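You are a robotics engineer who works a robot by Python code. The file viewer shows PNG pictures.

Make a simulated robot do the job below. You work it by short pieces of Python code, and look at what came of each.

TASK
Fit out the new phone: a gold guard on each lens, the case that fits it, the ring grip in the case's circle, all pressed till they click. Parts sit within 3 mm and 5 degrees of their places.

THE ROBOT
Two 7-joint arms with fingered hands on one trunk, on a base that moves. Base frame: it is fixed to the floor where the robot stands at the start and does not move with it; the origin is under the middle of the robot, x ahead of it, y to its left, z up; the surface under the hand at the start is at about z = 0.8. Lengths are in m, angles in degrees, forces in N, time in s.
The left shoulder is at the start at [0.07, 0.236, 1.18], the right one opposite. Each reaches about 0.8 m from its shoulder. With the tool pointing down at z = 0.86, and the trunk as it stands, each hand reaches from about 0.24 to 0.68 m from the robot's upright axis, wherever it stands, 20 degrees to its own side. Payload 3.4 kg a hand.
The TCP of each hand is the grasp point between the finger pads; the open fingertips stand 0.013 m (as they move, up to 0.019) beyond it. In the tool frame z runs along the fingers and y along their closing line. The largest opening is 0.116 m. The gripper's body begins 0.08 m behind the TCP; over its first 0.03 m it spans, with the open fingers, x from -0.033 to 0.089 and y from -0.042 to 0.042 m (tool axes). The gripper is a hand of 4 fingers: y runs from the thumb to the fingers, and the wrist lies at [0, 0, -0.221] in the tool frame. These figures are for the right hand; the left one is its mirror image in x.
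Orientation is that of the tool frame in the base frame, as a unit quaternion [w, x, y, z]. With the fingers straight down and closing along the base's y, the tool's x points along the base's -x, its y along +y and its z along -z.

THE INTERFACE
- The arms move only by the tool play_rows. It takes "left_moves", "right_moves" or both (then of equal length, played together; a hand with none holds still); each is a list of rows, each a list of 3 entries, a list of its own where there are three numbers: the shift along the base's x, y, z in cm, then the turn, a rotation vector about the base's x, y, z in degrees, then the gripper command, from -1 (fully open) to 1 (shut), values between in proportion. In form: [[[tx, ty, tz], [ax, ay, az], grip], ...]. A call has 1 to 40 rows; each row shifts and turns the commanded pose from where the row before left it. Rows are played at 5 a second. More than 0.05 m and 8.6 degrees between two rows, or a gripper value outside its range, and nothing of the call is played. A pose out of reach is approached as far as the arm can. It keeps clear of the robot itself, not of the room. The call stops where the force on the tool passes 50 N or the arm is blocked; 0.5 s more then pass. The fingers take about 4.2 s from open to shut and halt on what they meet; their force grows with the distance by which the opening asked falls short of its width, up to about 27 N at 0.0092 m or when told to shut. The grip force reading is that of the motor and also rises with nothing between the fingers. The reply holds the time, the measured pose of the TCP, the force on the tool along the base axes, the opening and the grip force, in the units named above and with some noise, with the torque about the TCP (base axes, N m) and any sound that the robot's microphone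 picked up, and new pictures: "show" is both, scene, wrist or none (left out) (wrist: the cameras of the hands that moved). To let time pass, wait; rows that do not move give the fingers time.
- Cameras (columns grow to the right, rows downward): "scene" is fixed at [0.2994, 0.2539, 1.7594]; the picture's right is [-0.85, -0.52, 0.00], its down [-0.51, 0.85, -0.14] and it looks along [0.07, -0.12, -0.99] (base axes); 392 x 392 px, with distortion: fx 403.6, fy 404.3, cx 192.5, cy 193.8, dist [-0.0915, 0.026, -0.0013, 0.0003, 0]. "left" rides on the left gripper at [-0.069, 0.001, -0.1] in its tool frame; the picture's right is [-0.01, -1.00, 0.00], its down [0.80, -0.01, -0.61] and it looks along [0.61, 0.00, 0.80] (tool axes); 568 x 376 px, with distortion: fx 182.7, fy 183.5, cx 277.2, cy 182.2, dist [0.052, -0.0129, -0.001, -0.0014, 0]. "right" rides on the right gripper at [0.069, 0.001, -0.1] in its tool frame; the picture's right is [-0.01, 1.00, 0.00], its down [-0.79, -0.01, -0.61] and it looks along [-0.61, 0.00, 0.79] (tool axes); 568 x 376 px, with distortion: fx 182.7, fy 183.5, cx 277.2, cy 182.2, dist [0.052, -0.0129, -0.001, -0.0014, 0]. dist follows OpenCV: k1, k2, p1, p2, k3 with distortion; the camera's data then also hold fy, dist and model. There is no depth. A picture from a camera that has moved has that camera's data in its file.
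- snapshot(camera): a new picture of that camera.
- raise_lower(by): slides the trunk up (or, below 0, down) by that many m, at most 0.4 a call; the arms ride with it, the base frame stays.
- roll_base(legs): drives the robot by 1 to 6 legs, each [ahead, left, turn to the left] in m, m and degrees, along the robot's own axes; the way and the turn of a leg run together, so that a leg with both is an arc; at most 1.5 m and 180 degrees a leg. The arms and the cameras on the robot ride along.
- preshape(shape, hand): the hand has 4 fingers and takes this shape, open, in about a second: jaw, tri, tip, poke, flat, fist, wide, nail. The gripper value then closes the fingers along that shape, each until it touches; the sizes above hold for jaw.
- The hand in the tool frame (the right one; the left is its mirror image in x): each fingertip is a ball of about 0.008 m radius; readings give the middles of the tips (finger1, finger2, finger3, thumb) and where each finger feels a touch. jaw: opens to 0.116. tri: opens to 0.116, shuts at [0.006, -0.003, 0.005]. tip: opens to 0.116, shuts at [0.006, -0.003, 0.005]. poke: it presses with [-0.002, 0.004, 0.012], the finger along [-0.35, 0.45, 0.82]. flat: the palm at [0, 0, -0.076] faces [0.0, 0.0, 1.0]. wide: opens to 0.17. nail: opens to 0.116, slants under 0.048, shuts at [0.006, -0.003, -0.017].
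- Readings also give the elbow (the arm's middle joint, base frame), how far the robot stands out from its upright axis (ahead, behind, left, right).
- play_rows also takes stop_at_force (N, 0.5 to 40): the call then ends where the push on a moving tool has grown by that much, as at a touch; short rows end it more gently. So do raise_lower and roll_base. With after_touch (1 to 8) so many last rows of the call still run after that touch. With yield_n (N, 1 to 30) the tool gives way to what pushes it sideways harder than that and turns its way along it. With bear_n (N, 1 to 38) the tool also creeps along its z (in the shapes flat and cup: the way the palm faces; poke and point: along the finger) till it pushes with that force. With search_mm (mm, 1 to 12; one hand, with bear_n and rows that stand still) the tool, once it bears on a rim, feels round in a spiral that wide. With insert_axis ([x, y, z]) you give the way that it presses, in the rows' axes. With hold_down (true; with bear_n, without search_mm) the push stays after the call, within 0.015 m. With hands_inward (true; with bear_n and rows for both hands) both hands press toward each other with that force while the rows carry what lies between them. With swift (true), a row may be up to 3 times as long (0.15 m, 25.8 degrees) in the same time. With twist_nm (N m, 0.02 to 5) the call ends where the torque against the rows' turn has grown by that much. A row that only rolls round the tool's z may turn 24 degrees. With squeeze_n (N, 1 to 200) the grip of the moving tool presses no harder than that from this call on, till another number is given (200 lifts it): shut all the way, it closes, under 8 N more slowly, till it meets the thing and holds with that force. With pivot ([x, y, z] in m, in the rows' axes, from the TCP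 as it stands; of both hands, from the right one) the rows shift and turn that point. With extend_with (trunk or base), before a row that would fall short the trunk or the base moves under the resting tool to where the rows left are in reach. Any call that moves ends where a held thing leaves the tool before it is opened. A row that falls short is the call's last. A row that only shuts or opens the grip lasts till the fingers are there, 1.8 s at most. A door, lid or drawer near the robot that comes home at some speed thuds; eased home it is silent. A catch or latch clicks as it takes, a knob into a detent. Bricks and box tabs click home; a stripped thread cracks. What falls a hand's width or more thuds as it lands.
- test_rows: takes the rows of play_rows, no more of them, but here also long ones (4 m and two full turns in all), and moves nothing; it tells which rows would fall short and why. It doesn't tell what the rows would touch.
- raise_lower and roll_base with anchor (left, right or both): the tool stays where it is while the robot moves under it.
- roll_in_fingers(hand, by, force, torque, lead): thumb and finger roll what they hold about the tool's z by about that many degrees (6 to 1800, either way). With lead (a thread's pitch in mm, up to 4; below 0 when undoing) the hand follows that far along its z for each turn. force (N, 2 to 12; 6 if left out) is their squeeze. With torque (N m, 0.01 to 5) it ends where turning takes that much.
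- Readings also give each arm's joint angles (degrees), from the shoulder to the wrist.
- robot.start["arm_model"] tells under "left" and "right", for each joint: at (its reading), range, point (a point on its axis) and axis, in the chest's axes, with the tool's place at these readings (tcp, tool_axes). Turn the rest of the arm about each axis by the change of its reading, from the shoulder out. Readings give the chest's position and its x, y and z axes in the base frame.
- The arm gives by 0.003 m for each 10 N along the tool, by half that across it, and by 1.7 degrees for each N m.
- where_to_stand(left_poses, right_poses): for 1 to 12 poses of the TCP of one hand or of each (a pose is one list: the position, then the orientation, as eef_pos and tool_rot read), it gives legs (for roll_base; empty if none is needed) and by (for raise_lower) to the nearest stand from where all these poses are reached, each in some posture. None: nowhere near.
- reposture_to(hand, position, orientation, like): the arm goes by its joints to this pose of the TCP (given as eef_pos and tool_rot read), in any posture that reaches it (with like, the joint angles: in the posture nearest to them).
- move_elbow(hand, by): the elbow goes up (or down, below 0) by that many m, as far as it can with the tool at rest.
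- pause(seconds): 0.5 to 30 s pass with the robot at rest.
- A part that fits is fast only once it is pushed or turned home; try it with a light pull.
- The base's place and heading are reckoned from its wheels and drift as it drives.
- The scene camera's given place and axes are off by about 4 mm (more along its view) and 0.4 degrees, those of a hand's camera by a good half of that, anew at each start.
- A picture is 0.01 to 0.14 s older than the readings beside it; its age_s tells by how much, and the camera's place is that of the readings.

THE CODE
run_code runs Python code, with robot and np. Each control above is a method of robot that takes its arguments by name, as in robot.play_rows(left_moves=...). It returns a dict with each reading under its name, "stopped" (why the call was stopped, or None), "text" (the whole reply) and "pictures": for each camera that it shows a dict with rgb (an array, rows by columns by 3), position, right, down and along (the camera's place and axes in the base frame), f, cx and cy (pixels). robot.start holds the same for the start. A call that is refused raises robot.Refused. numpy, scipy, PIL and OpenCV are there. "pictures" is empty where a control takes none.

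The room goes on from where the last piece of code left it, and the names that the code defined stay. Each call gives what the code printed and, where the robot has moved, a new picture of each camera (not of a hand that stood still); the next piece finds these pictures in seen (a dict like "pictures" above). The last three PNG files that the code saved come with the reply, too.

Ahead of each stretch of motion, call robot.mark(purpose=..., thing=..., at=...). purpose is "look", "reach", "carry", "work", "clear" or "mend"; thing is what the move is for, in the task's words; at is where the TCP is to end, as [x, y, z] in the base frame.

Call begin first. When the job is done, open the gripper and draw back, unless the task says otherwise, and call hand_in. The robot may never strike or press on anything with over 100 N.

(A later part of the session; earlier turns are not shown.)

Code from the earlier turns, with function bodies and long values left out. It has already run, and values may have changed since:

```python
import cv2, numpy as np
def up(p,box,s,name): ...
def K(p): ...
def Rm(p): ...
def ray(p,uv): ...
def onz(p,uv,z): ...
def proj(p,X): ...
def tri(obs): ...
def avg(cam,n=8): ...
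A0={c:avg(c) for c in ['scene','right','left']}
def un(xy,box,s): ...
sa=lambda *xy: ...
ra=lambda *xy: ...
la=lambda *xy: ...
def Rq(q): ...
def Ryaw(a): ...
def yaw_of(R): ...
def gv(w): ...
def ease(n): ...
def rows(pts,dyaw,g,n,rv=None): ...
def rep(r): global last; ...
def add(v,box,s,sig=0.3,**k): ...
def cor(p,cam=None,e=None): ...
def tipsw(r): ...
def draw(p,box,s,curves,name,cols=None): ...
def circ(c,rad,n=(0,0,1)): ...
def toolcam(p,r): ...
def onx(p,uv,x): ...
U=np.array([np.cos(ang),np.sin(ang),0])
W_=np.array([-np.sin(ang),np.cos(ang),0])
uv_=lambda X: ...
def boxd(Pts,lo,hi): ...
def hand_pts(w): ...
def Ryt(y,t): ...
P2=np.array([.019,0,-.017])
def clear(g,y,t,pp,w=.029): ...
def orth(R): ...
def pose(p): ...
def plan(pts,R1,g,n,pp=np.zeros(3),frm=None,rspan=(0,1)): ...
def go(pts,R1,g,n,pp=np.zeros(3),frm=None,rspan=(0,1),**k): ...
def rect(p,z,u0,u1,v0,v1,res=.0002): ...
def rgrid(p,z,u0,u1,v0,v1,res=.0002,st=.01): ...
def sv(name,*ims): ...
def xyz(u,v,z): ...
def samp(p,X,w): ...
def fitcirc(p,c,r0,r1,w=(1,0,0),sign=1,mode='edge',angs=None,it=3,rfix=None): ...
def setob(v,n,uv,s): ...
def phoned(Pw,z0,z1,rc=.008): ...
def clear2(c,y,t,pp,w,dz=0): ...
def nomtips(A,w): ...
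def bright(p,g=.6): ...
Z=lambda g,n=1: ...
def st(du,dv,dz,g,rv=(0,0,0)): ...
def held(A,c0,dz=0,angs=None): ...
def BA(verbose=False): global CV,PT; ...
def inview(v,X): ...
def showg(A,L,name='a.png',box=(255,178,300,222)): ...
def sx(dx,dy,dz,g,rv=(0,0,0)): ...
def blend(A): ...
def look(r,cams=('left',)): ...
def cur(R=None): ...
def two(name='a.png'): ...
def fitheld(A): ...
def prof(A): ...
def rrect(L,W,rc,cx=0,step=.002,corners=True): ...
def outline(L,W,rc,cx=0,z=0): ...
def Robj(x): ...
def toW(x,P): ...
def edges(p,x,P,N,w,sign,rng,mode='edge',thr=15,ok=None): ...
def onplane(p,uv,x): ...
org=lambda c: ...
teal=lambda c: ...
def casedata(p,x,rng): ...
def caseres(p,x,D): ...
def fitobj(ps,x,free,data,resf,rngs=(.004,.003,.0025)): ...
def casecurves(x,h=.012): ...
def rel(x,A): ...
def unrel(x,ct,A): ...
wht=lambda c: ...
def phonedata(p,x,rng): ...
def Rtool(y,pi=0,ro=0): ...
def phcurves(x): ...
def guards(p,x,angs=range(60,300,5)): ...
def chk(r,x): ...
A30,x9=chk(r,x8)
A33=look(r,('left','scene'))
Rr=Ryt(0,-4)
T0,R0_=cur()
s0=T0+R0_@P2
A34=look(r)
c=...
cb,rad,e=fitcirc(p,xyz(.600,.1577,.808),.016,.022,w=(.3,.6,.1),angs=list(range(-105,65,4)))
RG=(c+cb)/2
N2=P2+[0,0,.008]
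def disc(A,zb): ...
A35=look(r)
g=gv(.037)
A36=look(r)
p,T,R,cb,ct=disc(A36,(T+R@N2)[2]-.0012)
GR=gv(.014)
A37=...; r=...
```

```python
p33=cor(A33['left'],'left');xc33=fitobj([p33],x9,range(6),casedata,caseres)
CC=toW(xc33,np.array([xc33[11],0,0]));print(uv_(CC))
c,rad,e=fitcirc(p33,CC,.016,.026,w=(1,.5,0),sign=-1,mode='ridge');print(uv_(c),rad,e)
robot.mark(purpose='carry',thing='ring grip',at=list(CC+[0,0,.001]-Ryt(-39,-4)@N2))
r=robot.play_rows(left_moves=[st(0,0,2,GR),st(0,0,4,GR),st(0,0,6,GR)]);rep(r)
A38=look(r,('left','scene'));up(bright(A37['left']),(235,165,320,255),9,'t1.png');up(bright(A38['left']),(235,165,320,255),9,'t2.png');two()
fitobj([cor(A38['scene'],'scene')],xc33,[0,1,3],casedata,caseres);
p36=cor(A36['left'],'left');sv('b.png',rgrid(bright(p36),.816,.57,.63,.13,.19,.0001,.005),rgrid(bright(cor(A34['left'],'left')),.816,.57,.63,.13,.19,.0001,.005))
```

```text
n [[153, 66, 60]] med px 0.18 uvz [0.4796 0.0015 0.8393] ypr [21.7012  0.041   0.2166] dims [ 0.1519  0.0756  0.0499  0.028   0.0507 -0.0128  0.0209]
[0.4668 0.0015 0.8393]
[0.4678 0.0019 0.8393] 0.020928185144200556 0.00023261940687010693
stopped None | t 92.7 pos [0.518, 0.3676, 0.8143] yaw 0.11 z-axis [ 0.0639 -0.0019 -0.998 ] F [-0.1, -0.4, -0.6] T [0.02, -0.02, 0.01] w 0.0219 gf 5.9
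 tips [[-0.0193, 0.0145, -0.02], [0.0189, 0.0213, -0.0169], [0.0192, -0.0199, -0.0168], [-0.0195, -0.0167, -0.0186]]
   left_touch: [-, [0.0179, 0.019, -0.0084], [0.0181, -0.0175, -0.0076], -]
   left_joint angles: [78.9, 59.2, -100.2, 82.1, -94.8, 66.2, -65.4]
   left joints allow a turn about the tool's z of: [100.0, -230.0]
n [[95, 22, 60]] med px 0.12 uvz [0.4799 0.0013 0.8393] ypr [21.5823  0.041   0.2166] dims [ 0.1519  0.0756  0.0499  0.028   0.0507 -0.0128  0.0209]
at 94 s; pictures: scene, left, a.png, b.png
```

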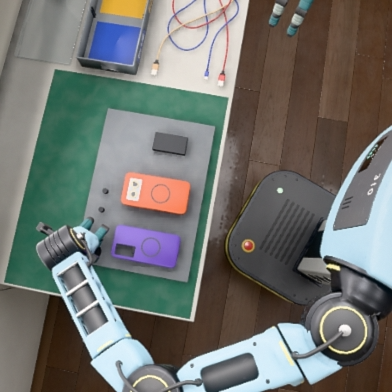

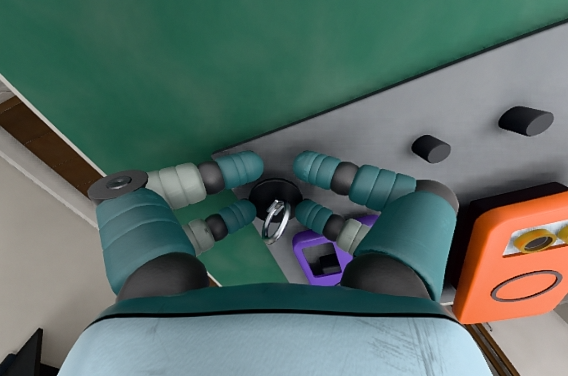

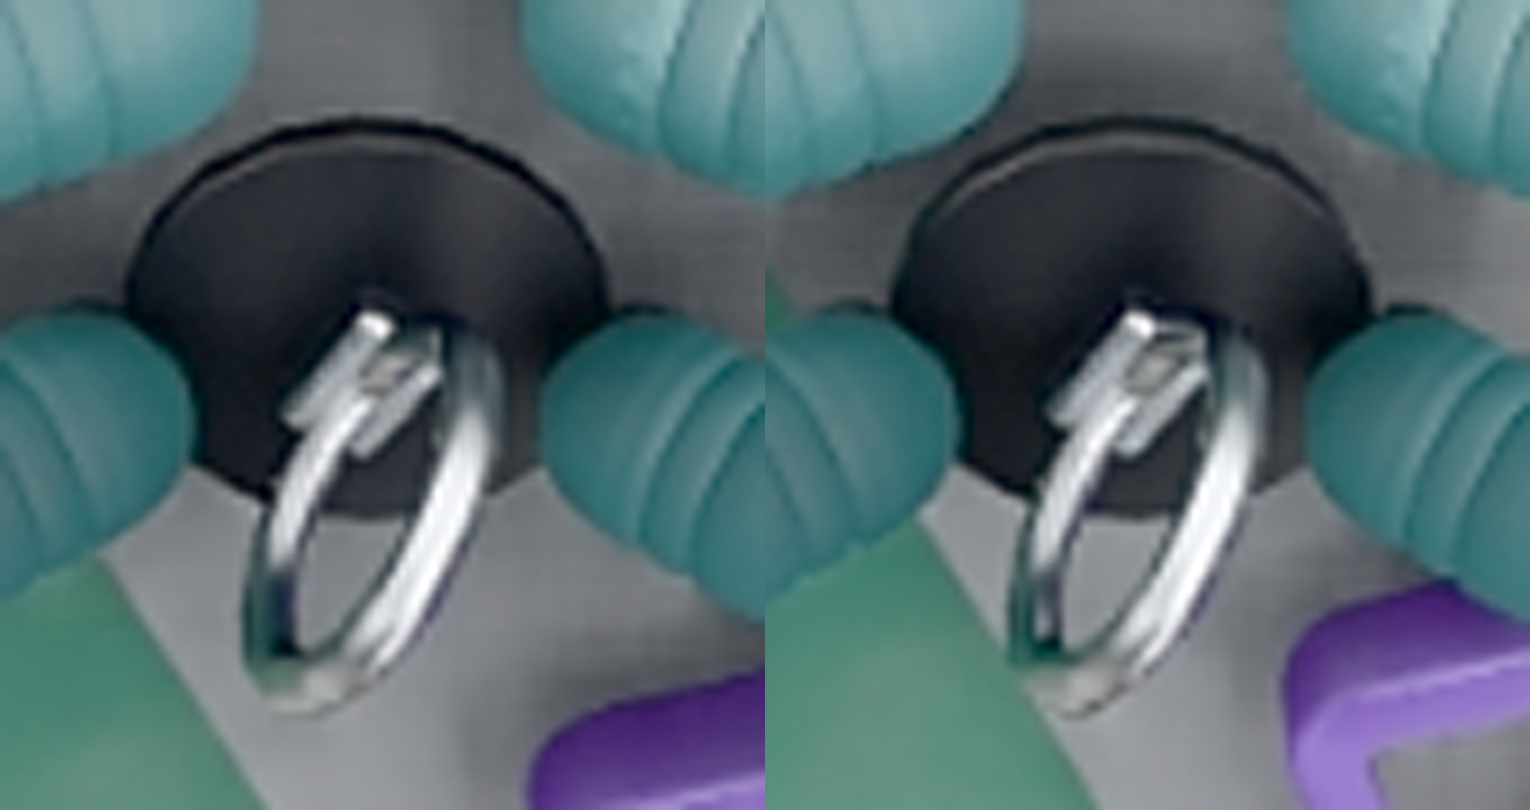

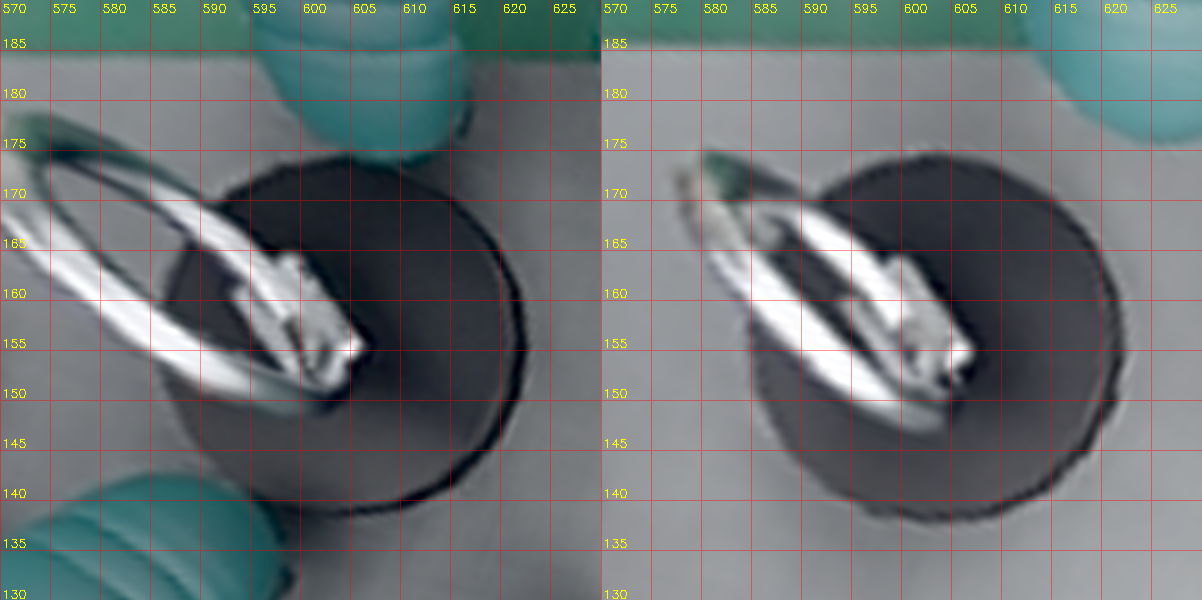

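```python
T,R=pose(A38['left']);p,T,R,cb,ct=disc(A38,(T+R@N2)[2]-.0018);DP=R.T@(cb-T)
CC=xyz(.4671,.0015,.8393);Rq2=Ryt(-37,-4)
r=go([xyz(.598,.156,.848),xyz(.565,.115,.868),xyz(.49,.028,.866),CC+[0,0,.006]],Rq2,GR,18,DP,cur(Rr),(.1,.9))
A39=look(r);T,R=pose(A39['left']);p,T,R,cb,ct=disc(A39,(T+R@DP)[2])
xc39=fitobj([p],xc33,[0,1,2,3],casedata,caseres);C39=toW(xc39,np.array([xc39[11],0,0]));print('circle',uv_(C39),'diff',1e3*uv_(C39-cb))
draw(bright(p,.8),(215,140,345,260),7,[circ(cb,.019),circ(cb+[0,0,.003],.019),circ(C39,.0209)],'t1.png',[(255,0,0)]*2+[(0,0,255)]);up(bright(p,.8),(215,140,345,260),7,'t2.png');two()
draw(p,(100,60,460,300),3,casecurves(xc39,.0104),'b.png',[(0,0,255)]*4)
```

```text
nail mid [0.5983 0.1583 0.822 ] bottom [0.598  0.1574 0.8202] 0.00087 top [0.6011 0.1576 0.8232] 0.00032 tool [ 0.019  -0.0009 -0.0072]
stopped None | t 100.1 pos [0.4502, 0.1634, 0.8394] yaw -36.86 z-axis [ 0.0575 -0.036  -0.9977] F [0.3, -0.7, -0.5] T [0.02, 0.02, 0.04] w 0.0219 gf 5.9
 tips [[-0.0193, 0.0145, -0.02], [0.0189, 0.0213, -0.0169], [0.0192, -0.0199, -0.0168], [-0.0195, -0.0167, -0.0186]]
   left_touch: [-, [0.0181, 0.0183, -0.0078], [0.0183, -0.0183, -0.0082], -]
   left_joint angles: [81.9, 46.8, -101.6, 107.0, -102.9, 71.6, -64.1]
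   left joints allow a turn about the tool's z of: [100.0, -240.0]
 aim [0.4498 0.1624 0.8394]
nail mid [0.4684 0.0028 0.8473] bottom [0.4678 0.0021 0.8455] 0.00068 top [0.4691 0.0007 0.8485] 0.00026 tool [ 0.0189 -0.0009 -0.0072]
n [[69, 38]] med px 0.20 uvz [0.4787 0.0019 0.8402] ypr [21.7527  0.041   0.2166] dims [ 0.1519  0.0756  0.0499  0.028   0.0507 -0.0128  0.0209]
circle [0.4659 0.0018 0.8402] diff [-1.8553 -0.232  -5.2378]
at 101 s; pictures: scene, left, a.png, b.png
```

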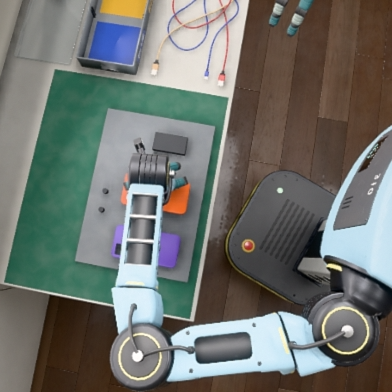

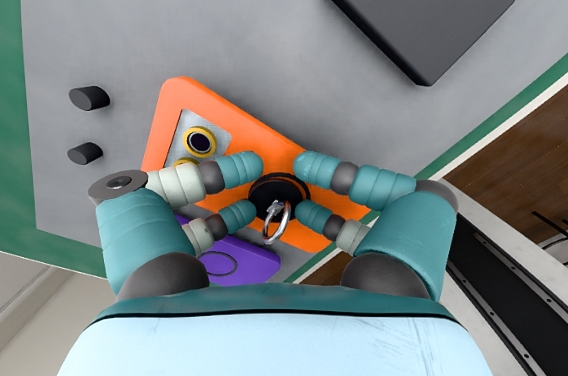

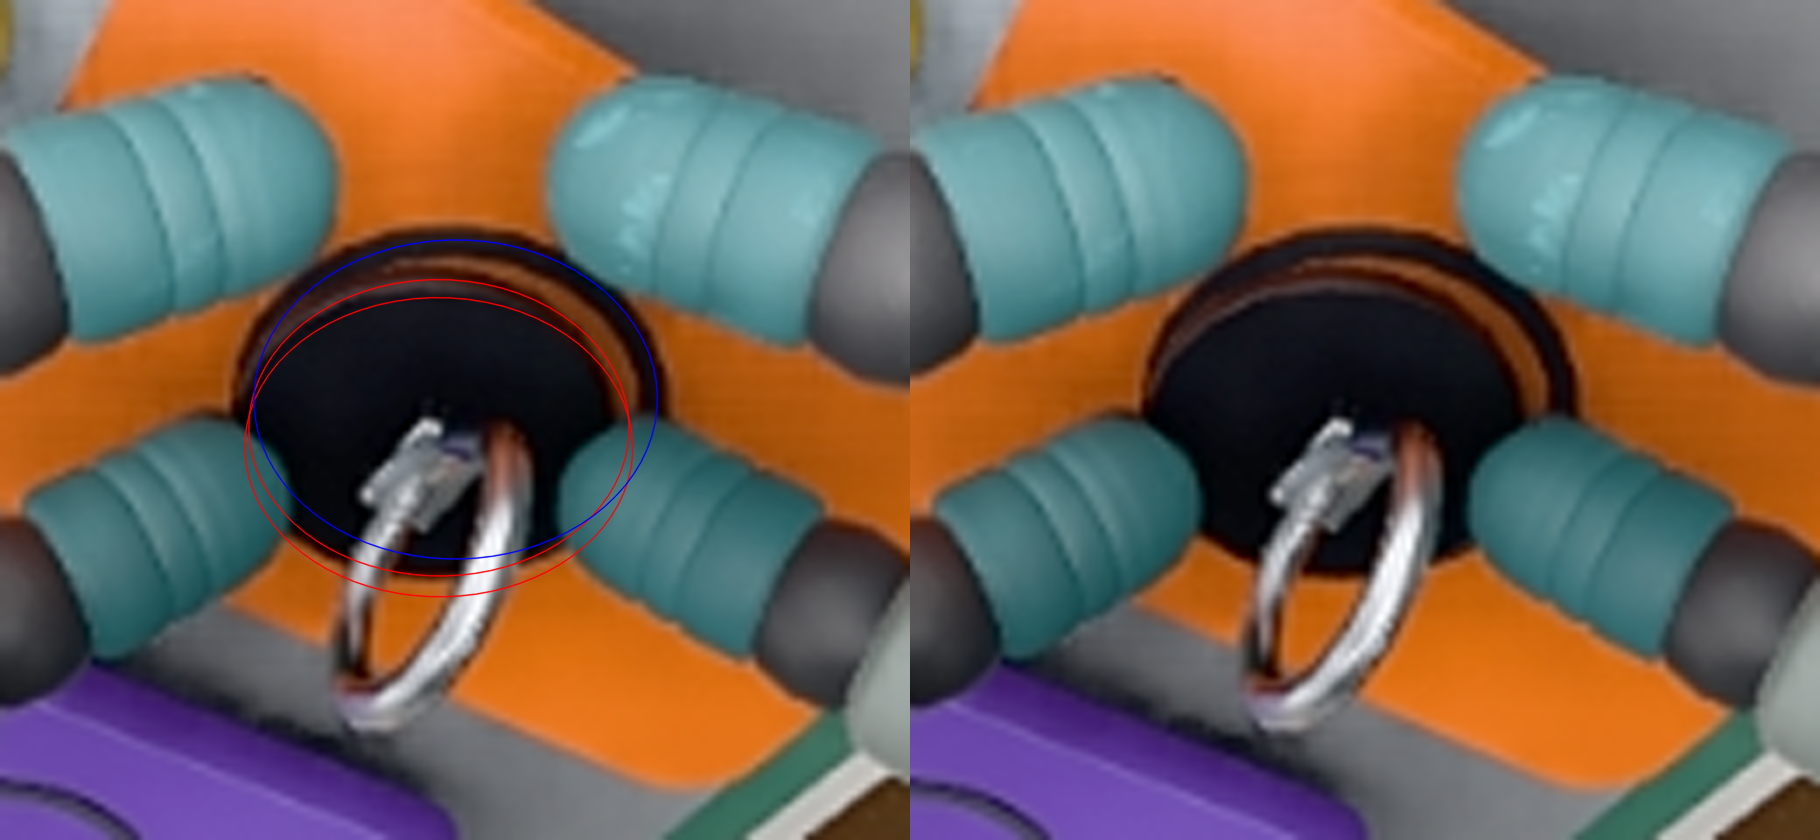

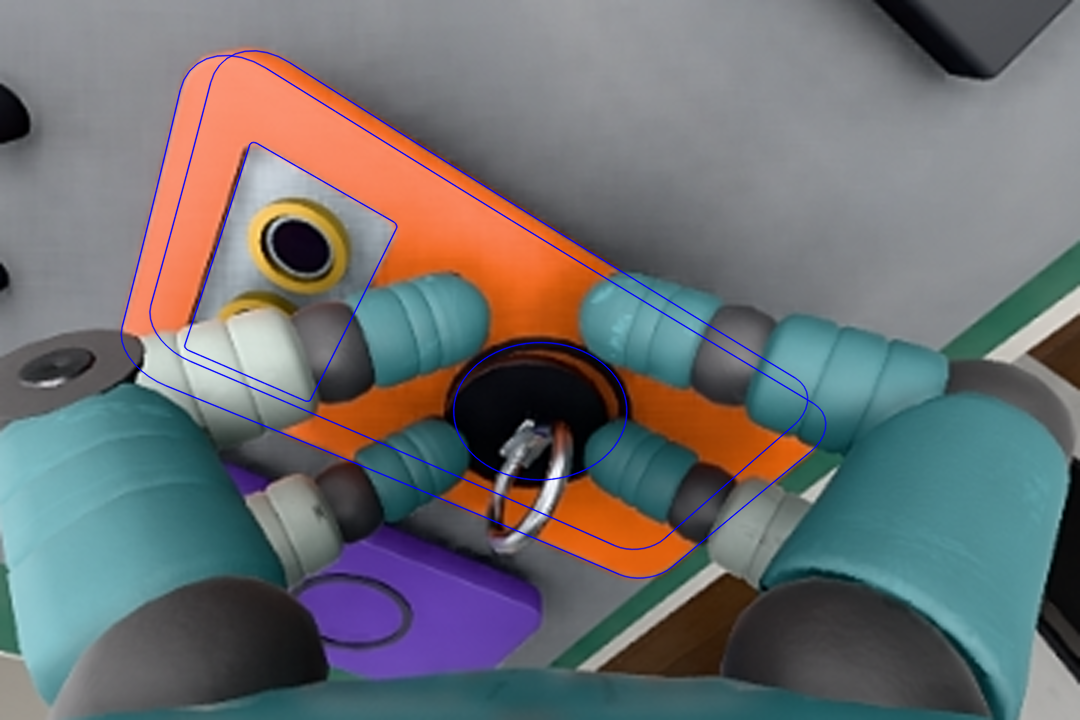

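```python
DP=np.array([.0175,.0004,-.0077])
def ringchk(A,z):
    p=cor(A['left'],'left');T,R=pose(A['left']);d=T+R@DP;a0=np.degrees(np.arctan2(-R[:,0]@W_,-R[:,0]@U))
    z=z(d) if callable(z) else z
    c,rad,e=fitcirc(p,np.r_[C39[:2],z],.0195,.025,w=(1,.5,0),angs=a0+np.r_[-85:-48:3,-21:22:3,57:85:3]);print('circle',uv_(c),'r %.4f e %.5f'%(rad,e),'disc',uv_(d),'diff',1e3*uv_(c-d))
    draw(bright(p,.7),(225,155,335,255),8,[circ(d,.019),circ(d+[0,0,.003],.019),circ(c,rad)],'t1.png',[(255,0,0)]*2+[(0,0,255)]);up(bright(p,.7),(225,155,335,255),8,'t2.png');two()
    return 1e3*uv_(c-d)
d=ringchk(A39,.8396)
if np.hypot(d[0],d[1])<4:
    r=robot.play_rows(left_moves=[st(d[0]*.45,d[1]*.45,-1.4,GR),st(d[0]*.4,d[1]*.4,-1.7,GR),st(d[0]*.15,d[1]*.15,-1.5,GR)],stop_at_force=1.5);rep(r)
    A40=look(r);d=ringchk(A40,.8396)
```

```text
circle [0.4661 0.0026 0.8396] r 0.0226 e 0.00007 disc [0.4696 0.0016 0.8461] diff [-3.4422  1.0064 -6.4745]
stopped stopped in row 3 (left hand): the force on the tool changed by as much as was asked; the commanded pose now lies on the row's line, as far along as the tool got | t 104.2 pos [0.4479, 0.1636, 0.8356] yaw -36.86 z-axis [ 0.0575 -0.036  -0.9977] F [0.0, 0.4, -0.4] T [-0.04, 0.02, -0.02] w 0.0219 gf 6.1
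 tips [[-0.0193, 0.0145, -0.02], [0.0189, 0.0213, -0.0169], [0.0192, -0.0199, -0.0168], [-0.0195, -0.0167, -0.0186]]
   left_touch: [-, [0.018, 0.0199, -0.0076], [0.019, -0.0183, -0.0073], -]
   left_joint angles: [81.5, 47.0, -101.8, 107.5, -103.4, 71.4, -63.6]
   left joints allow a turn about the tool's z of: [110.0, -240.0]
   stopped in row 3 (left hand): the force on the tool changed by as much as was asked; the commanded pose now lies on the row's line, as far along as the tool got
circle [0.4674 0.0025 0.8396] r 0.0224 e 0.00007 disc [0.4671 0.0027 0.8424] diff [ 0.3609 -0.2009 -2.8389]
at 105 s; pictures: scene, left, a.png
```

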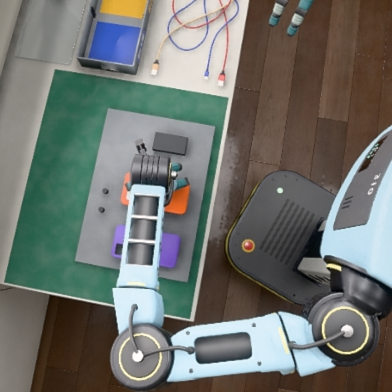

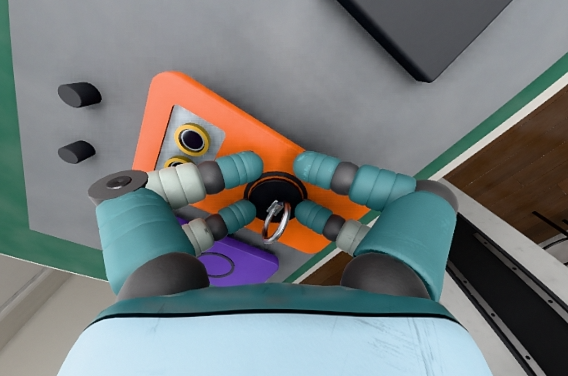

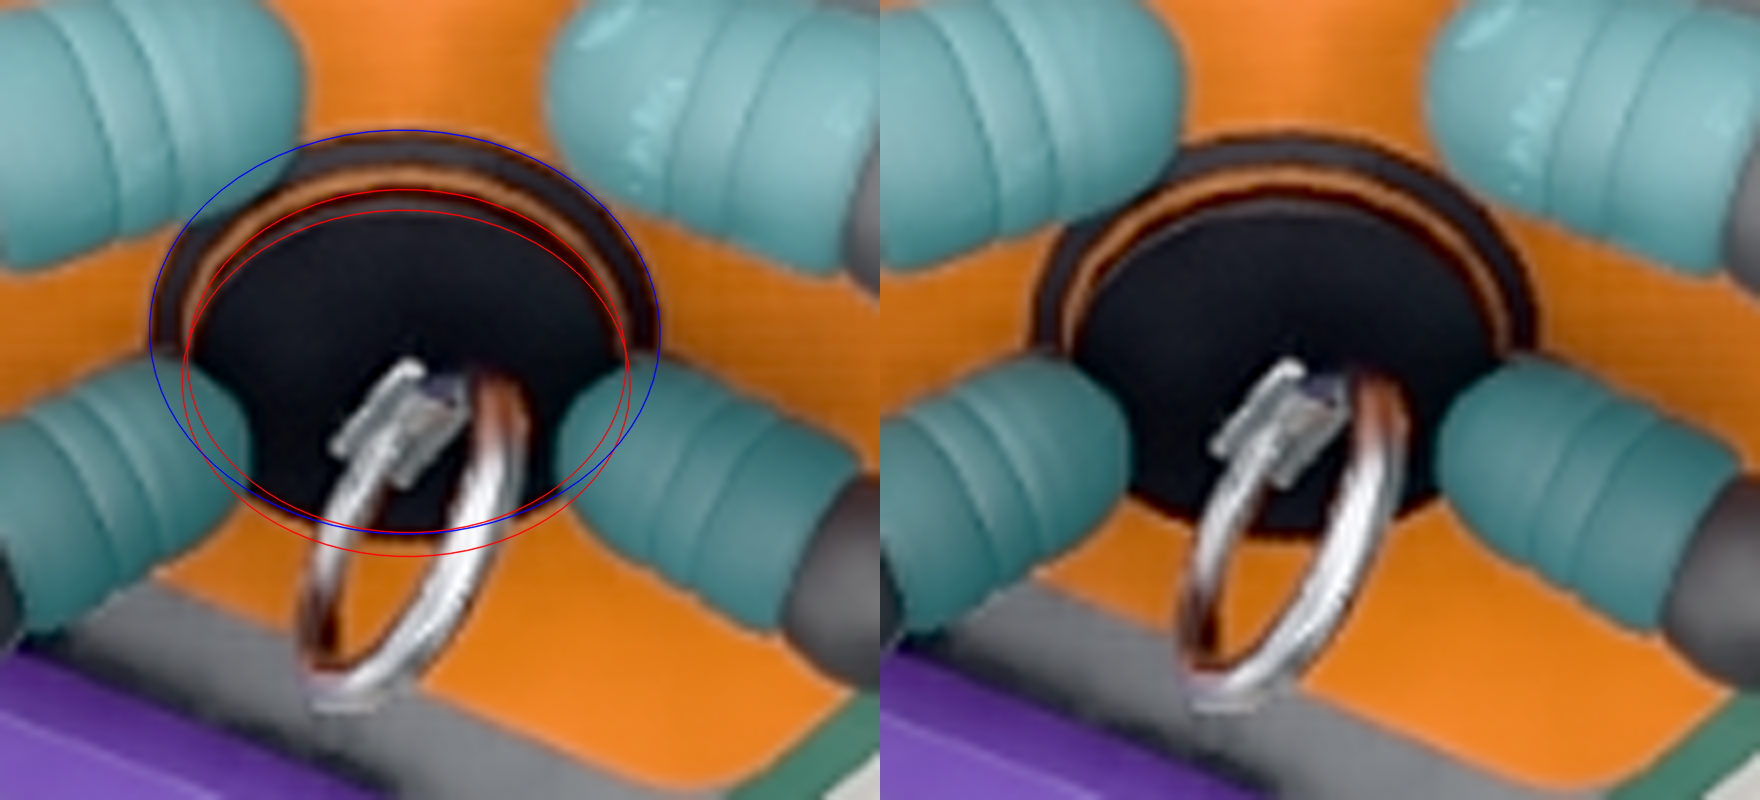

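```python
robot.mark(purpose='work',thing='ring grip',at=list(np.array(r['left_eef_pos'])-[0,0,.003]))
r=robot.play_rows(left_moves=[st(.2,-.1,-1.2,GR)]+[st(0,0,-1.1,GR)]*6,stop_at_force=9);rep(r)
A41=look(r);d=ringchk(A41,lambda d:d[2])
```

```text
stopped stopped in row 7 (left hand): the force on the tool changed by as much as was asked; the commanded pose now lies on the row's line, as far along as the tool got | t 107.2 pos [0.448, 0.1624, 0.8346] yaw -36.86 z-axis [ 0.0556 -0.0354 -0.9978] F [1.0, 0.6, 2.1] T [0.02, 0.09, 0.01] w 0.0219 gf 5.7
 tips [[-0.0193, 0.0145, -0.02], [0.0191, 0.0209, -0.0181], [0.019, -0.0209, -0.0184], [-0.0195, -0.0167, -0.0186]]
   left_touch: [-, [0.0174, 0.0194, -0.009], [0.019, -0.0175, -0.0089], -]
   left_joint angles: [81.3, 46.6, -101.8, 107.2, -103.6, 71.4, -63.5]
   left joints allow a turn about the tool's z of: [110.0, -240.0]
   heard: snap
   stopped in row 7 (left hand): the force on the tool changed by as much as was asked; the commanded pose now lies on the row's line, as far along as the tool got
circle [0.4677 0.0014 0.8414] r 0.0223 e 0.00006 disc [0.467  0.0014 0.8414] diff [0.7147 0.0205 0.    ]
at 108 s; pictures: scene, a.png
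```

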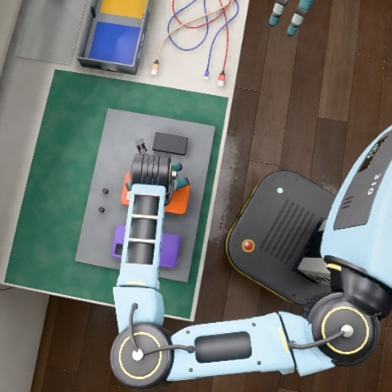

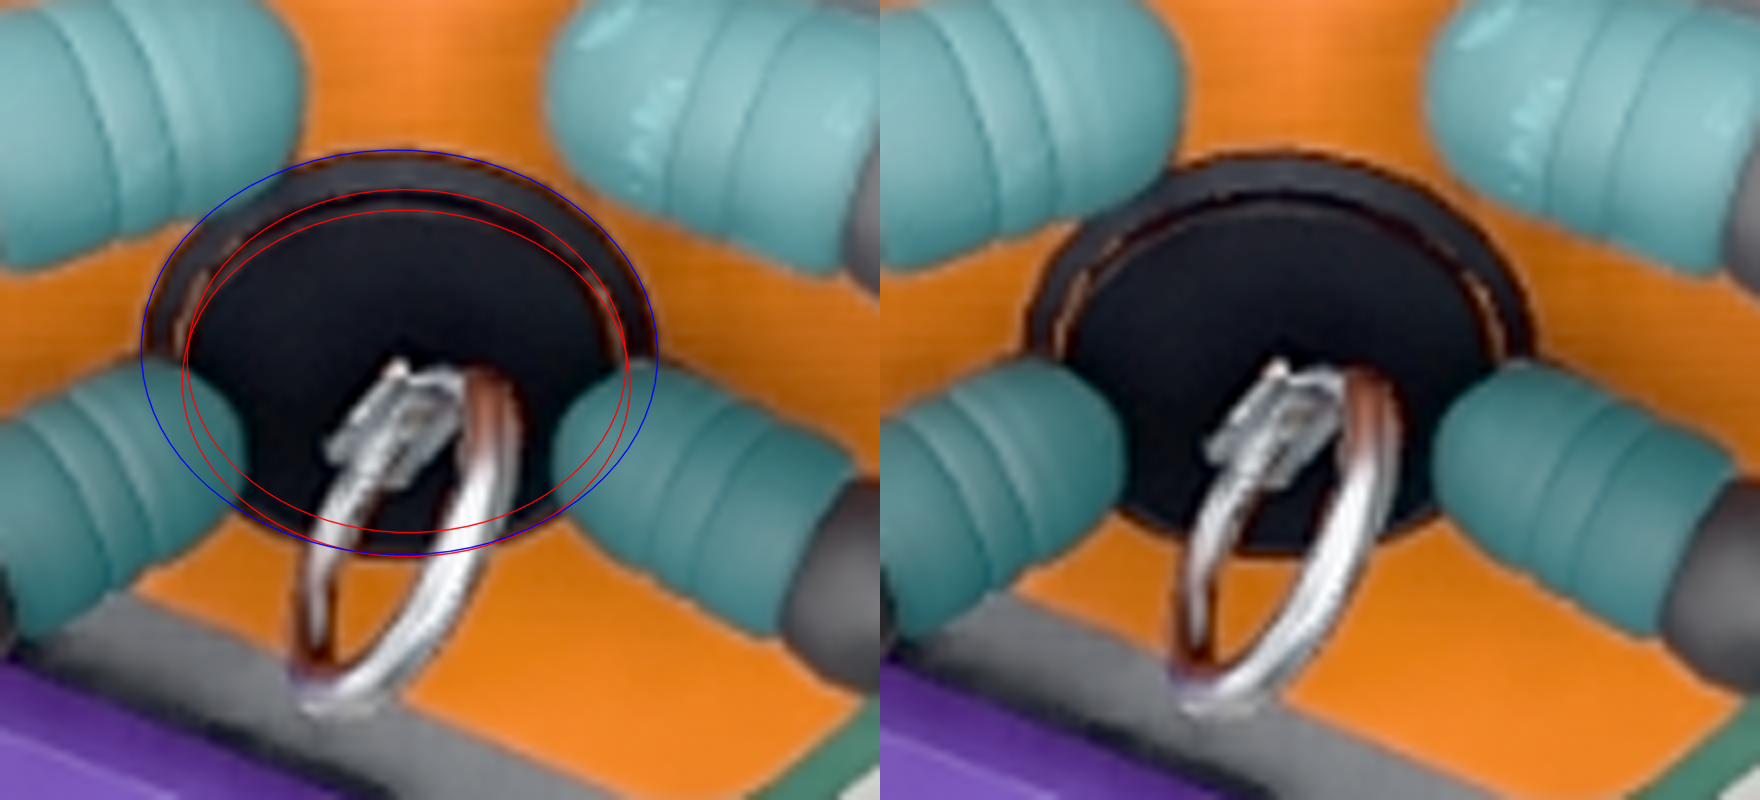

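```python
r=robot.play_rows(left_moves=[st(0,0,1.4,GR),st(0,0,1.4,GR)]+Z(GR,3));rep(r)
A42=blend({'left':avg('left',1),'r':r});d=ringchk(A42,lambda d:d[2])
```

```text
stopped None | t 111.0 pos [0.4473, 0.1613, 0.8352] yaw -36.86 z-axis [ 0.0575 -0.036  -0.9977] F [0.3, -0.5, -1.5] T [0.02, -0.01, -0.01] w 0.0218 gf 6.3
 tips [[-0.0193, 0.0145, -0.02], [0.0189, 0.0211, -0.0173], [0.0195, -0.02, -0.017], [-0.0195, -0.0167, -0.0186]]
   left_mean force: [-0.01, -0.24, -2.18]
   left_touch: [-, [0.0166, 0.0186, -0.0074], [0.019, -0.0177, -0.0084], -]
   left_joint angles: [81.4, 46.9, -101.6, 107.5, -103.5, 71.4, -63.5]
   left joints allow a turn about the tool's z of: [110.0, -240.0]
circle [ 0.4669 -0.      0.8419] r 0.0220 e 0.00007 disc [0.466  0.0009 0.8419] diff [ 0.8444 -0.966   0.    ]
at 111 s; pictures: scene, a.png
```

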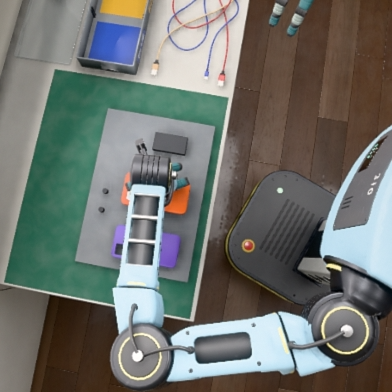

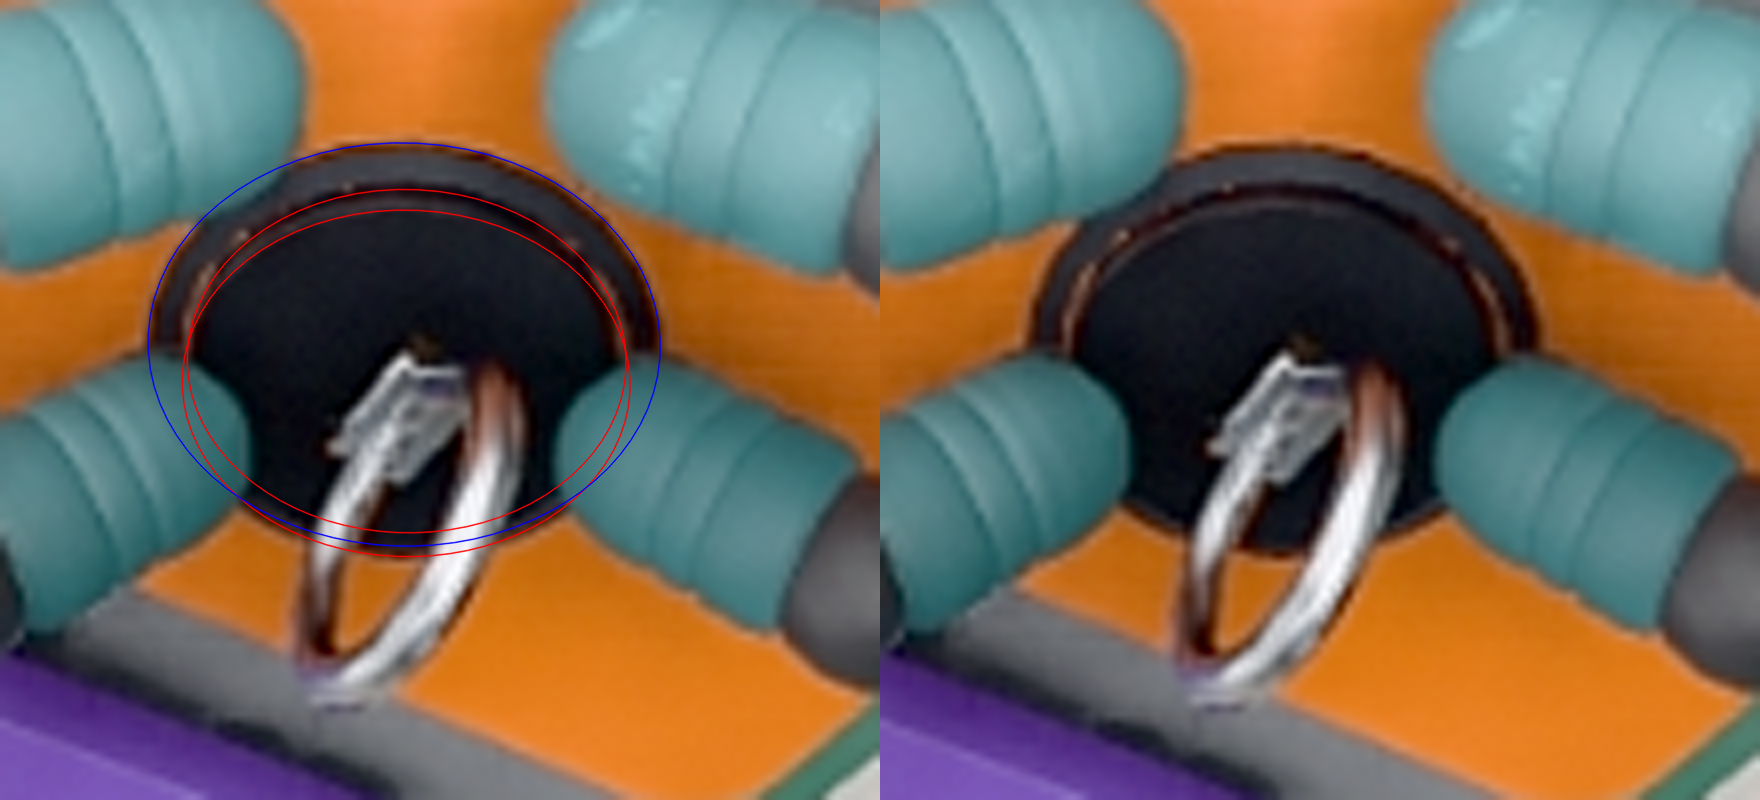

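```python
END=np.array([.39,.27,.99])
robot.mark(purpose='clear',thing='ring grip',at=list(END))
r=robot.play_rows(left_moves=[st(0,0,-1.5,GR)]+Z(gv(.04),1),squeeze_n=6);rep(r)
T0=np.array(r['left_eef_pos'])
r=go([T0+[0,0,.03],T0+[0,0,.06],[.43,.20,.95],END],Rq2,[gv(.04)]*4+[-1]*11,15,frm=cur(Rq2))
A43=look(r,('left','scene','right'))
up(A0['scene'],(65,100,225,290),5,'t1.png');up(A43['scene'],(65,100,225,290),5,'t2.png');two()
up(A43['right'],(420,65,550,185),8,'c.png');up(A43['left'],(200,0,460,170),5,'b.png')
```

```text
stopped None | t 112.5 pos [0.4477, 0.1623, 0.8354] yaw -36.86 z-axis [ 0.055  -0.0373 -0.9978] F [0.0, 0.2, 1.2] T [0.04, 0.04, -0.01] w 0.0398 gf 0.0
 tips [[-0.0184, 0.0265, -0.0161], [0.019, 0.0263, -0.0164], [0.0184, -0.0259, -0.0165], [-0.0193, -0.0269, -0.0153]]
   left_touch: [-, [0.0227, 0.0252, -0.006], [0.0232, -0.0248, -0.0067], -]
   left_joint angles: [81.3, 46.9, -101.7, 107.6, -103.7, 71.3, -63.4]
   left joints allow a turn about the tool's z of: [110.0, -240.0]
stopped None | t 116.1 pos [0.3904, 0.2678, 0.9907] yaw -36.86 z-axis [ 0.0575 -0.036  -0.9977] F [-0.1, -0.4, 0.0] T [0.03, 0.01, -0.01] w 0.1161 gf 0.0
 tips [[-0.0186, 0.0657, 0.005], [0.0195, 0.0663, 0.0051], [0.0184, -0.0655, 0.005], [-0.0197, -0.0656, 0.0051]]
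   left_joint angles: [95.1, 76.0, -88.8, 127.0, -86.6, 90.4, -75.7]
   left joints allow a turn about the tool's z of: [90.0, -240.0]
 aim [0.39 0.27 0.99]
at 116 s; pictures: scene, left, a.png, c.png, b.png
```

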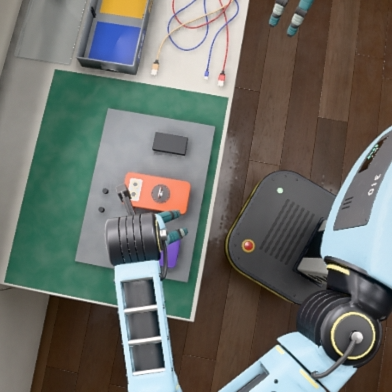

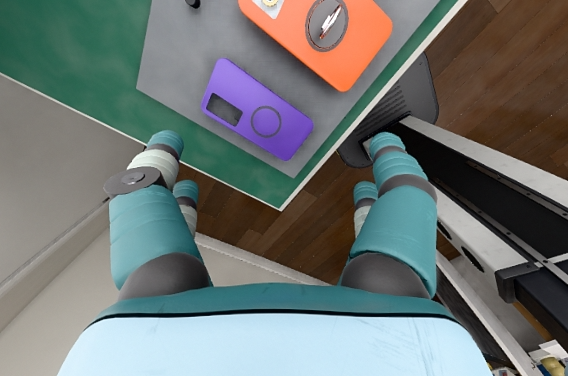

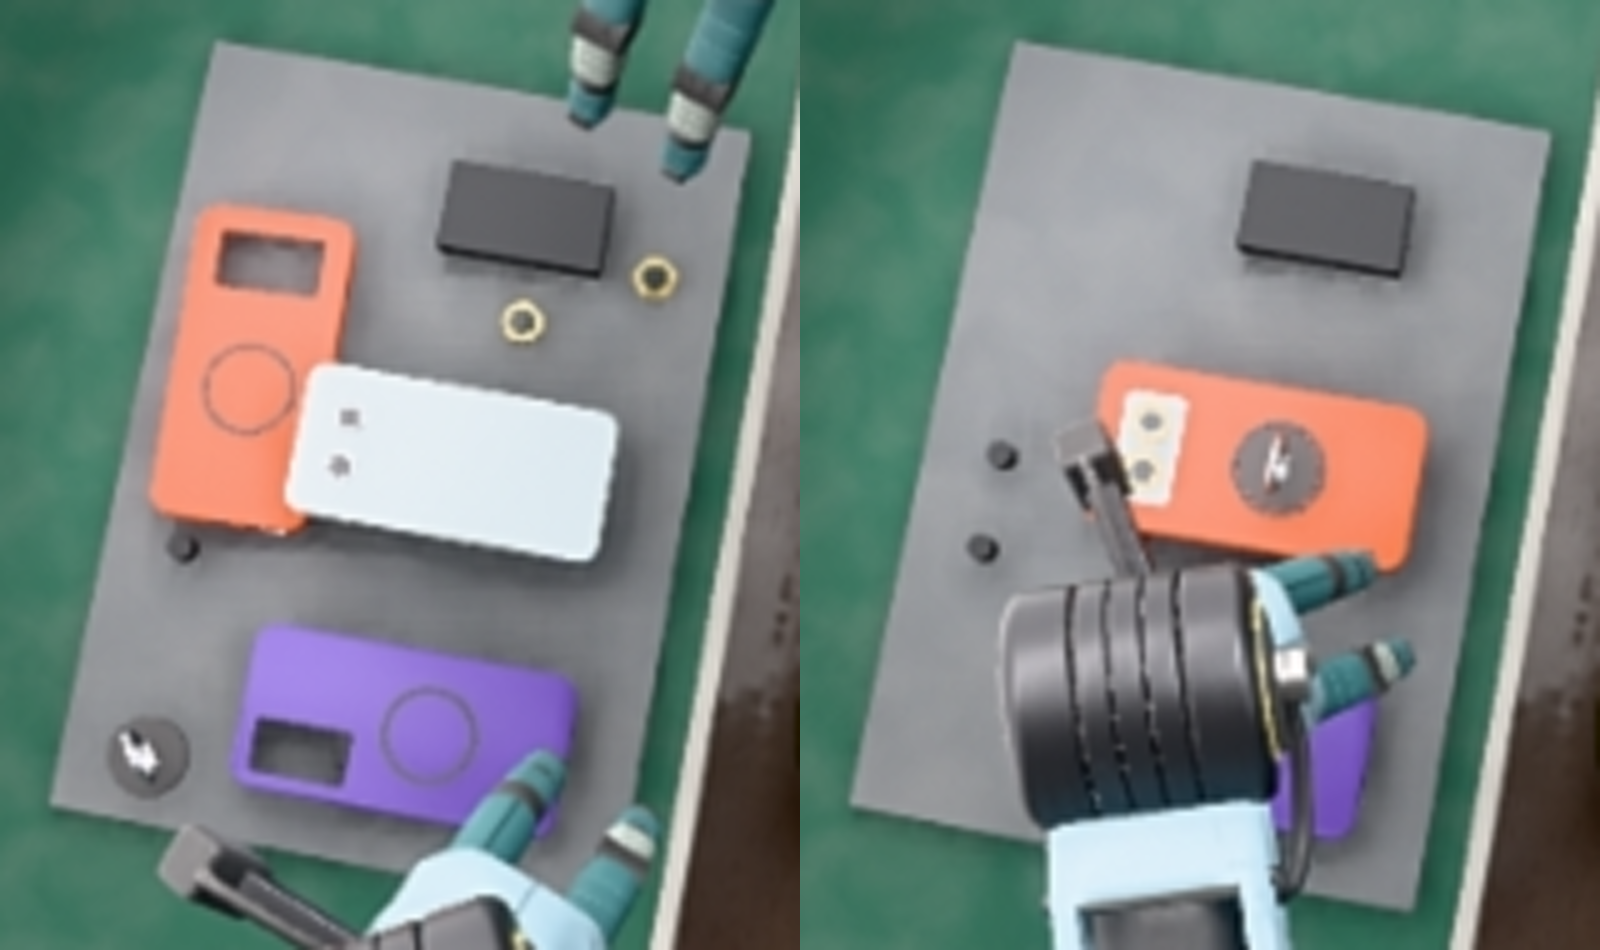

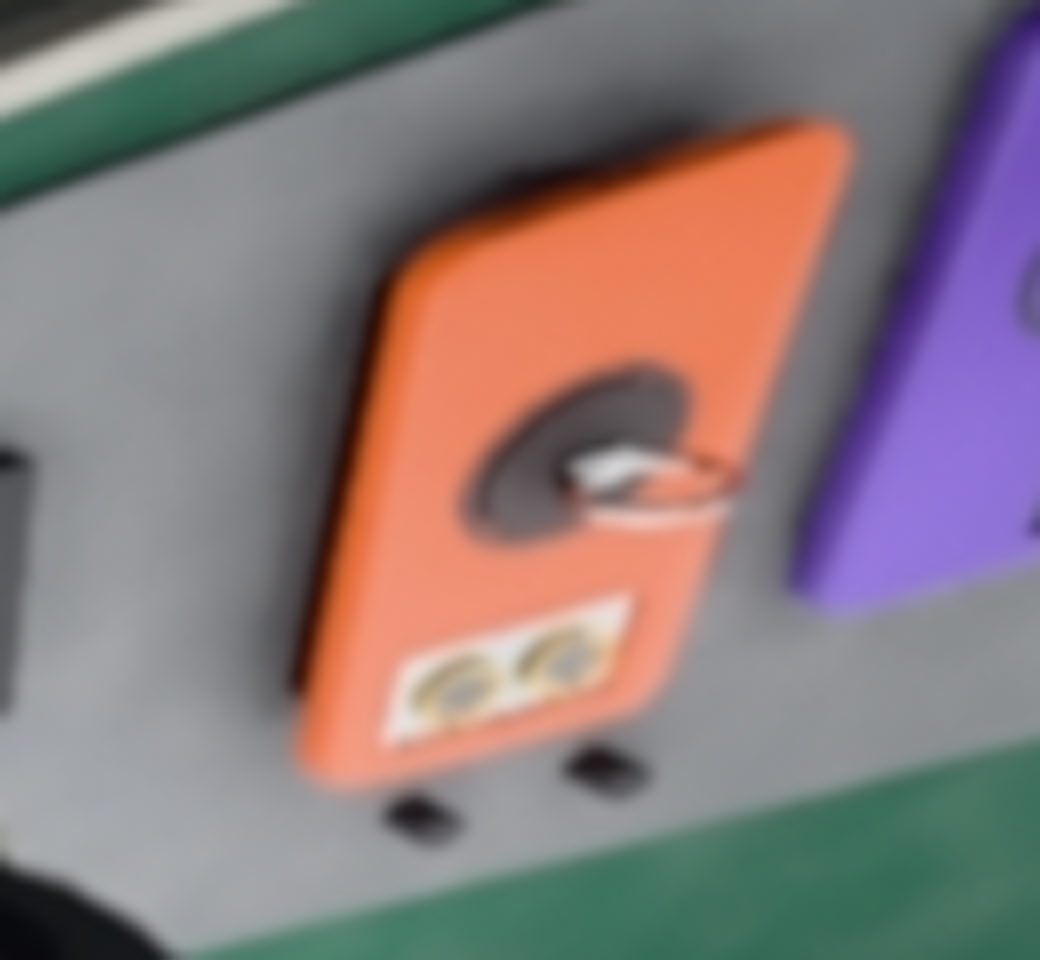

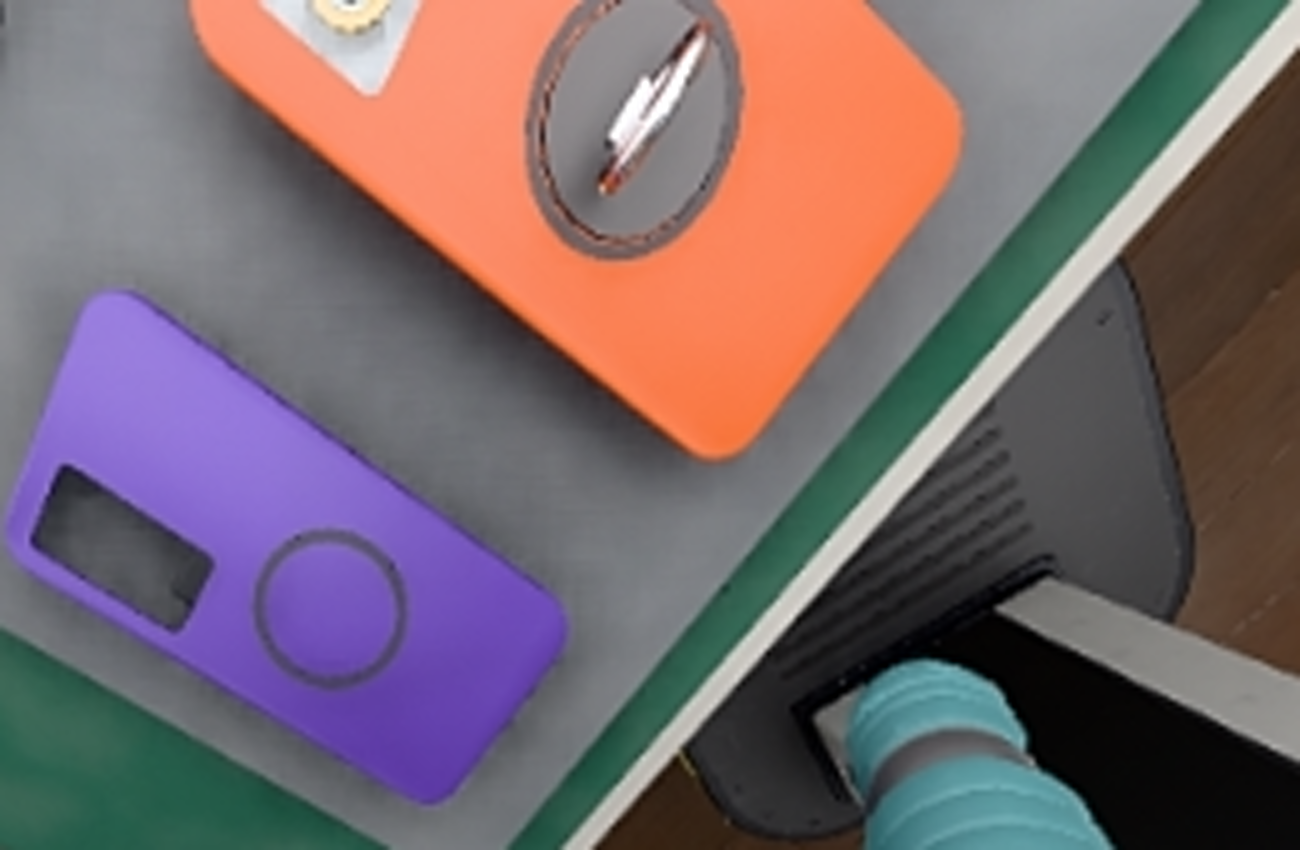

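Request:
hand_in()

```text
Handed in.
```

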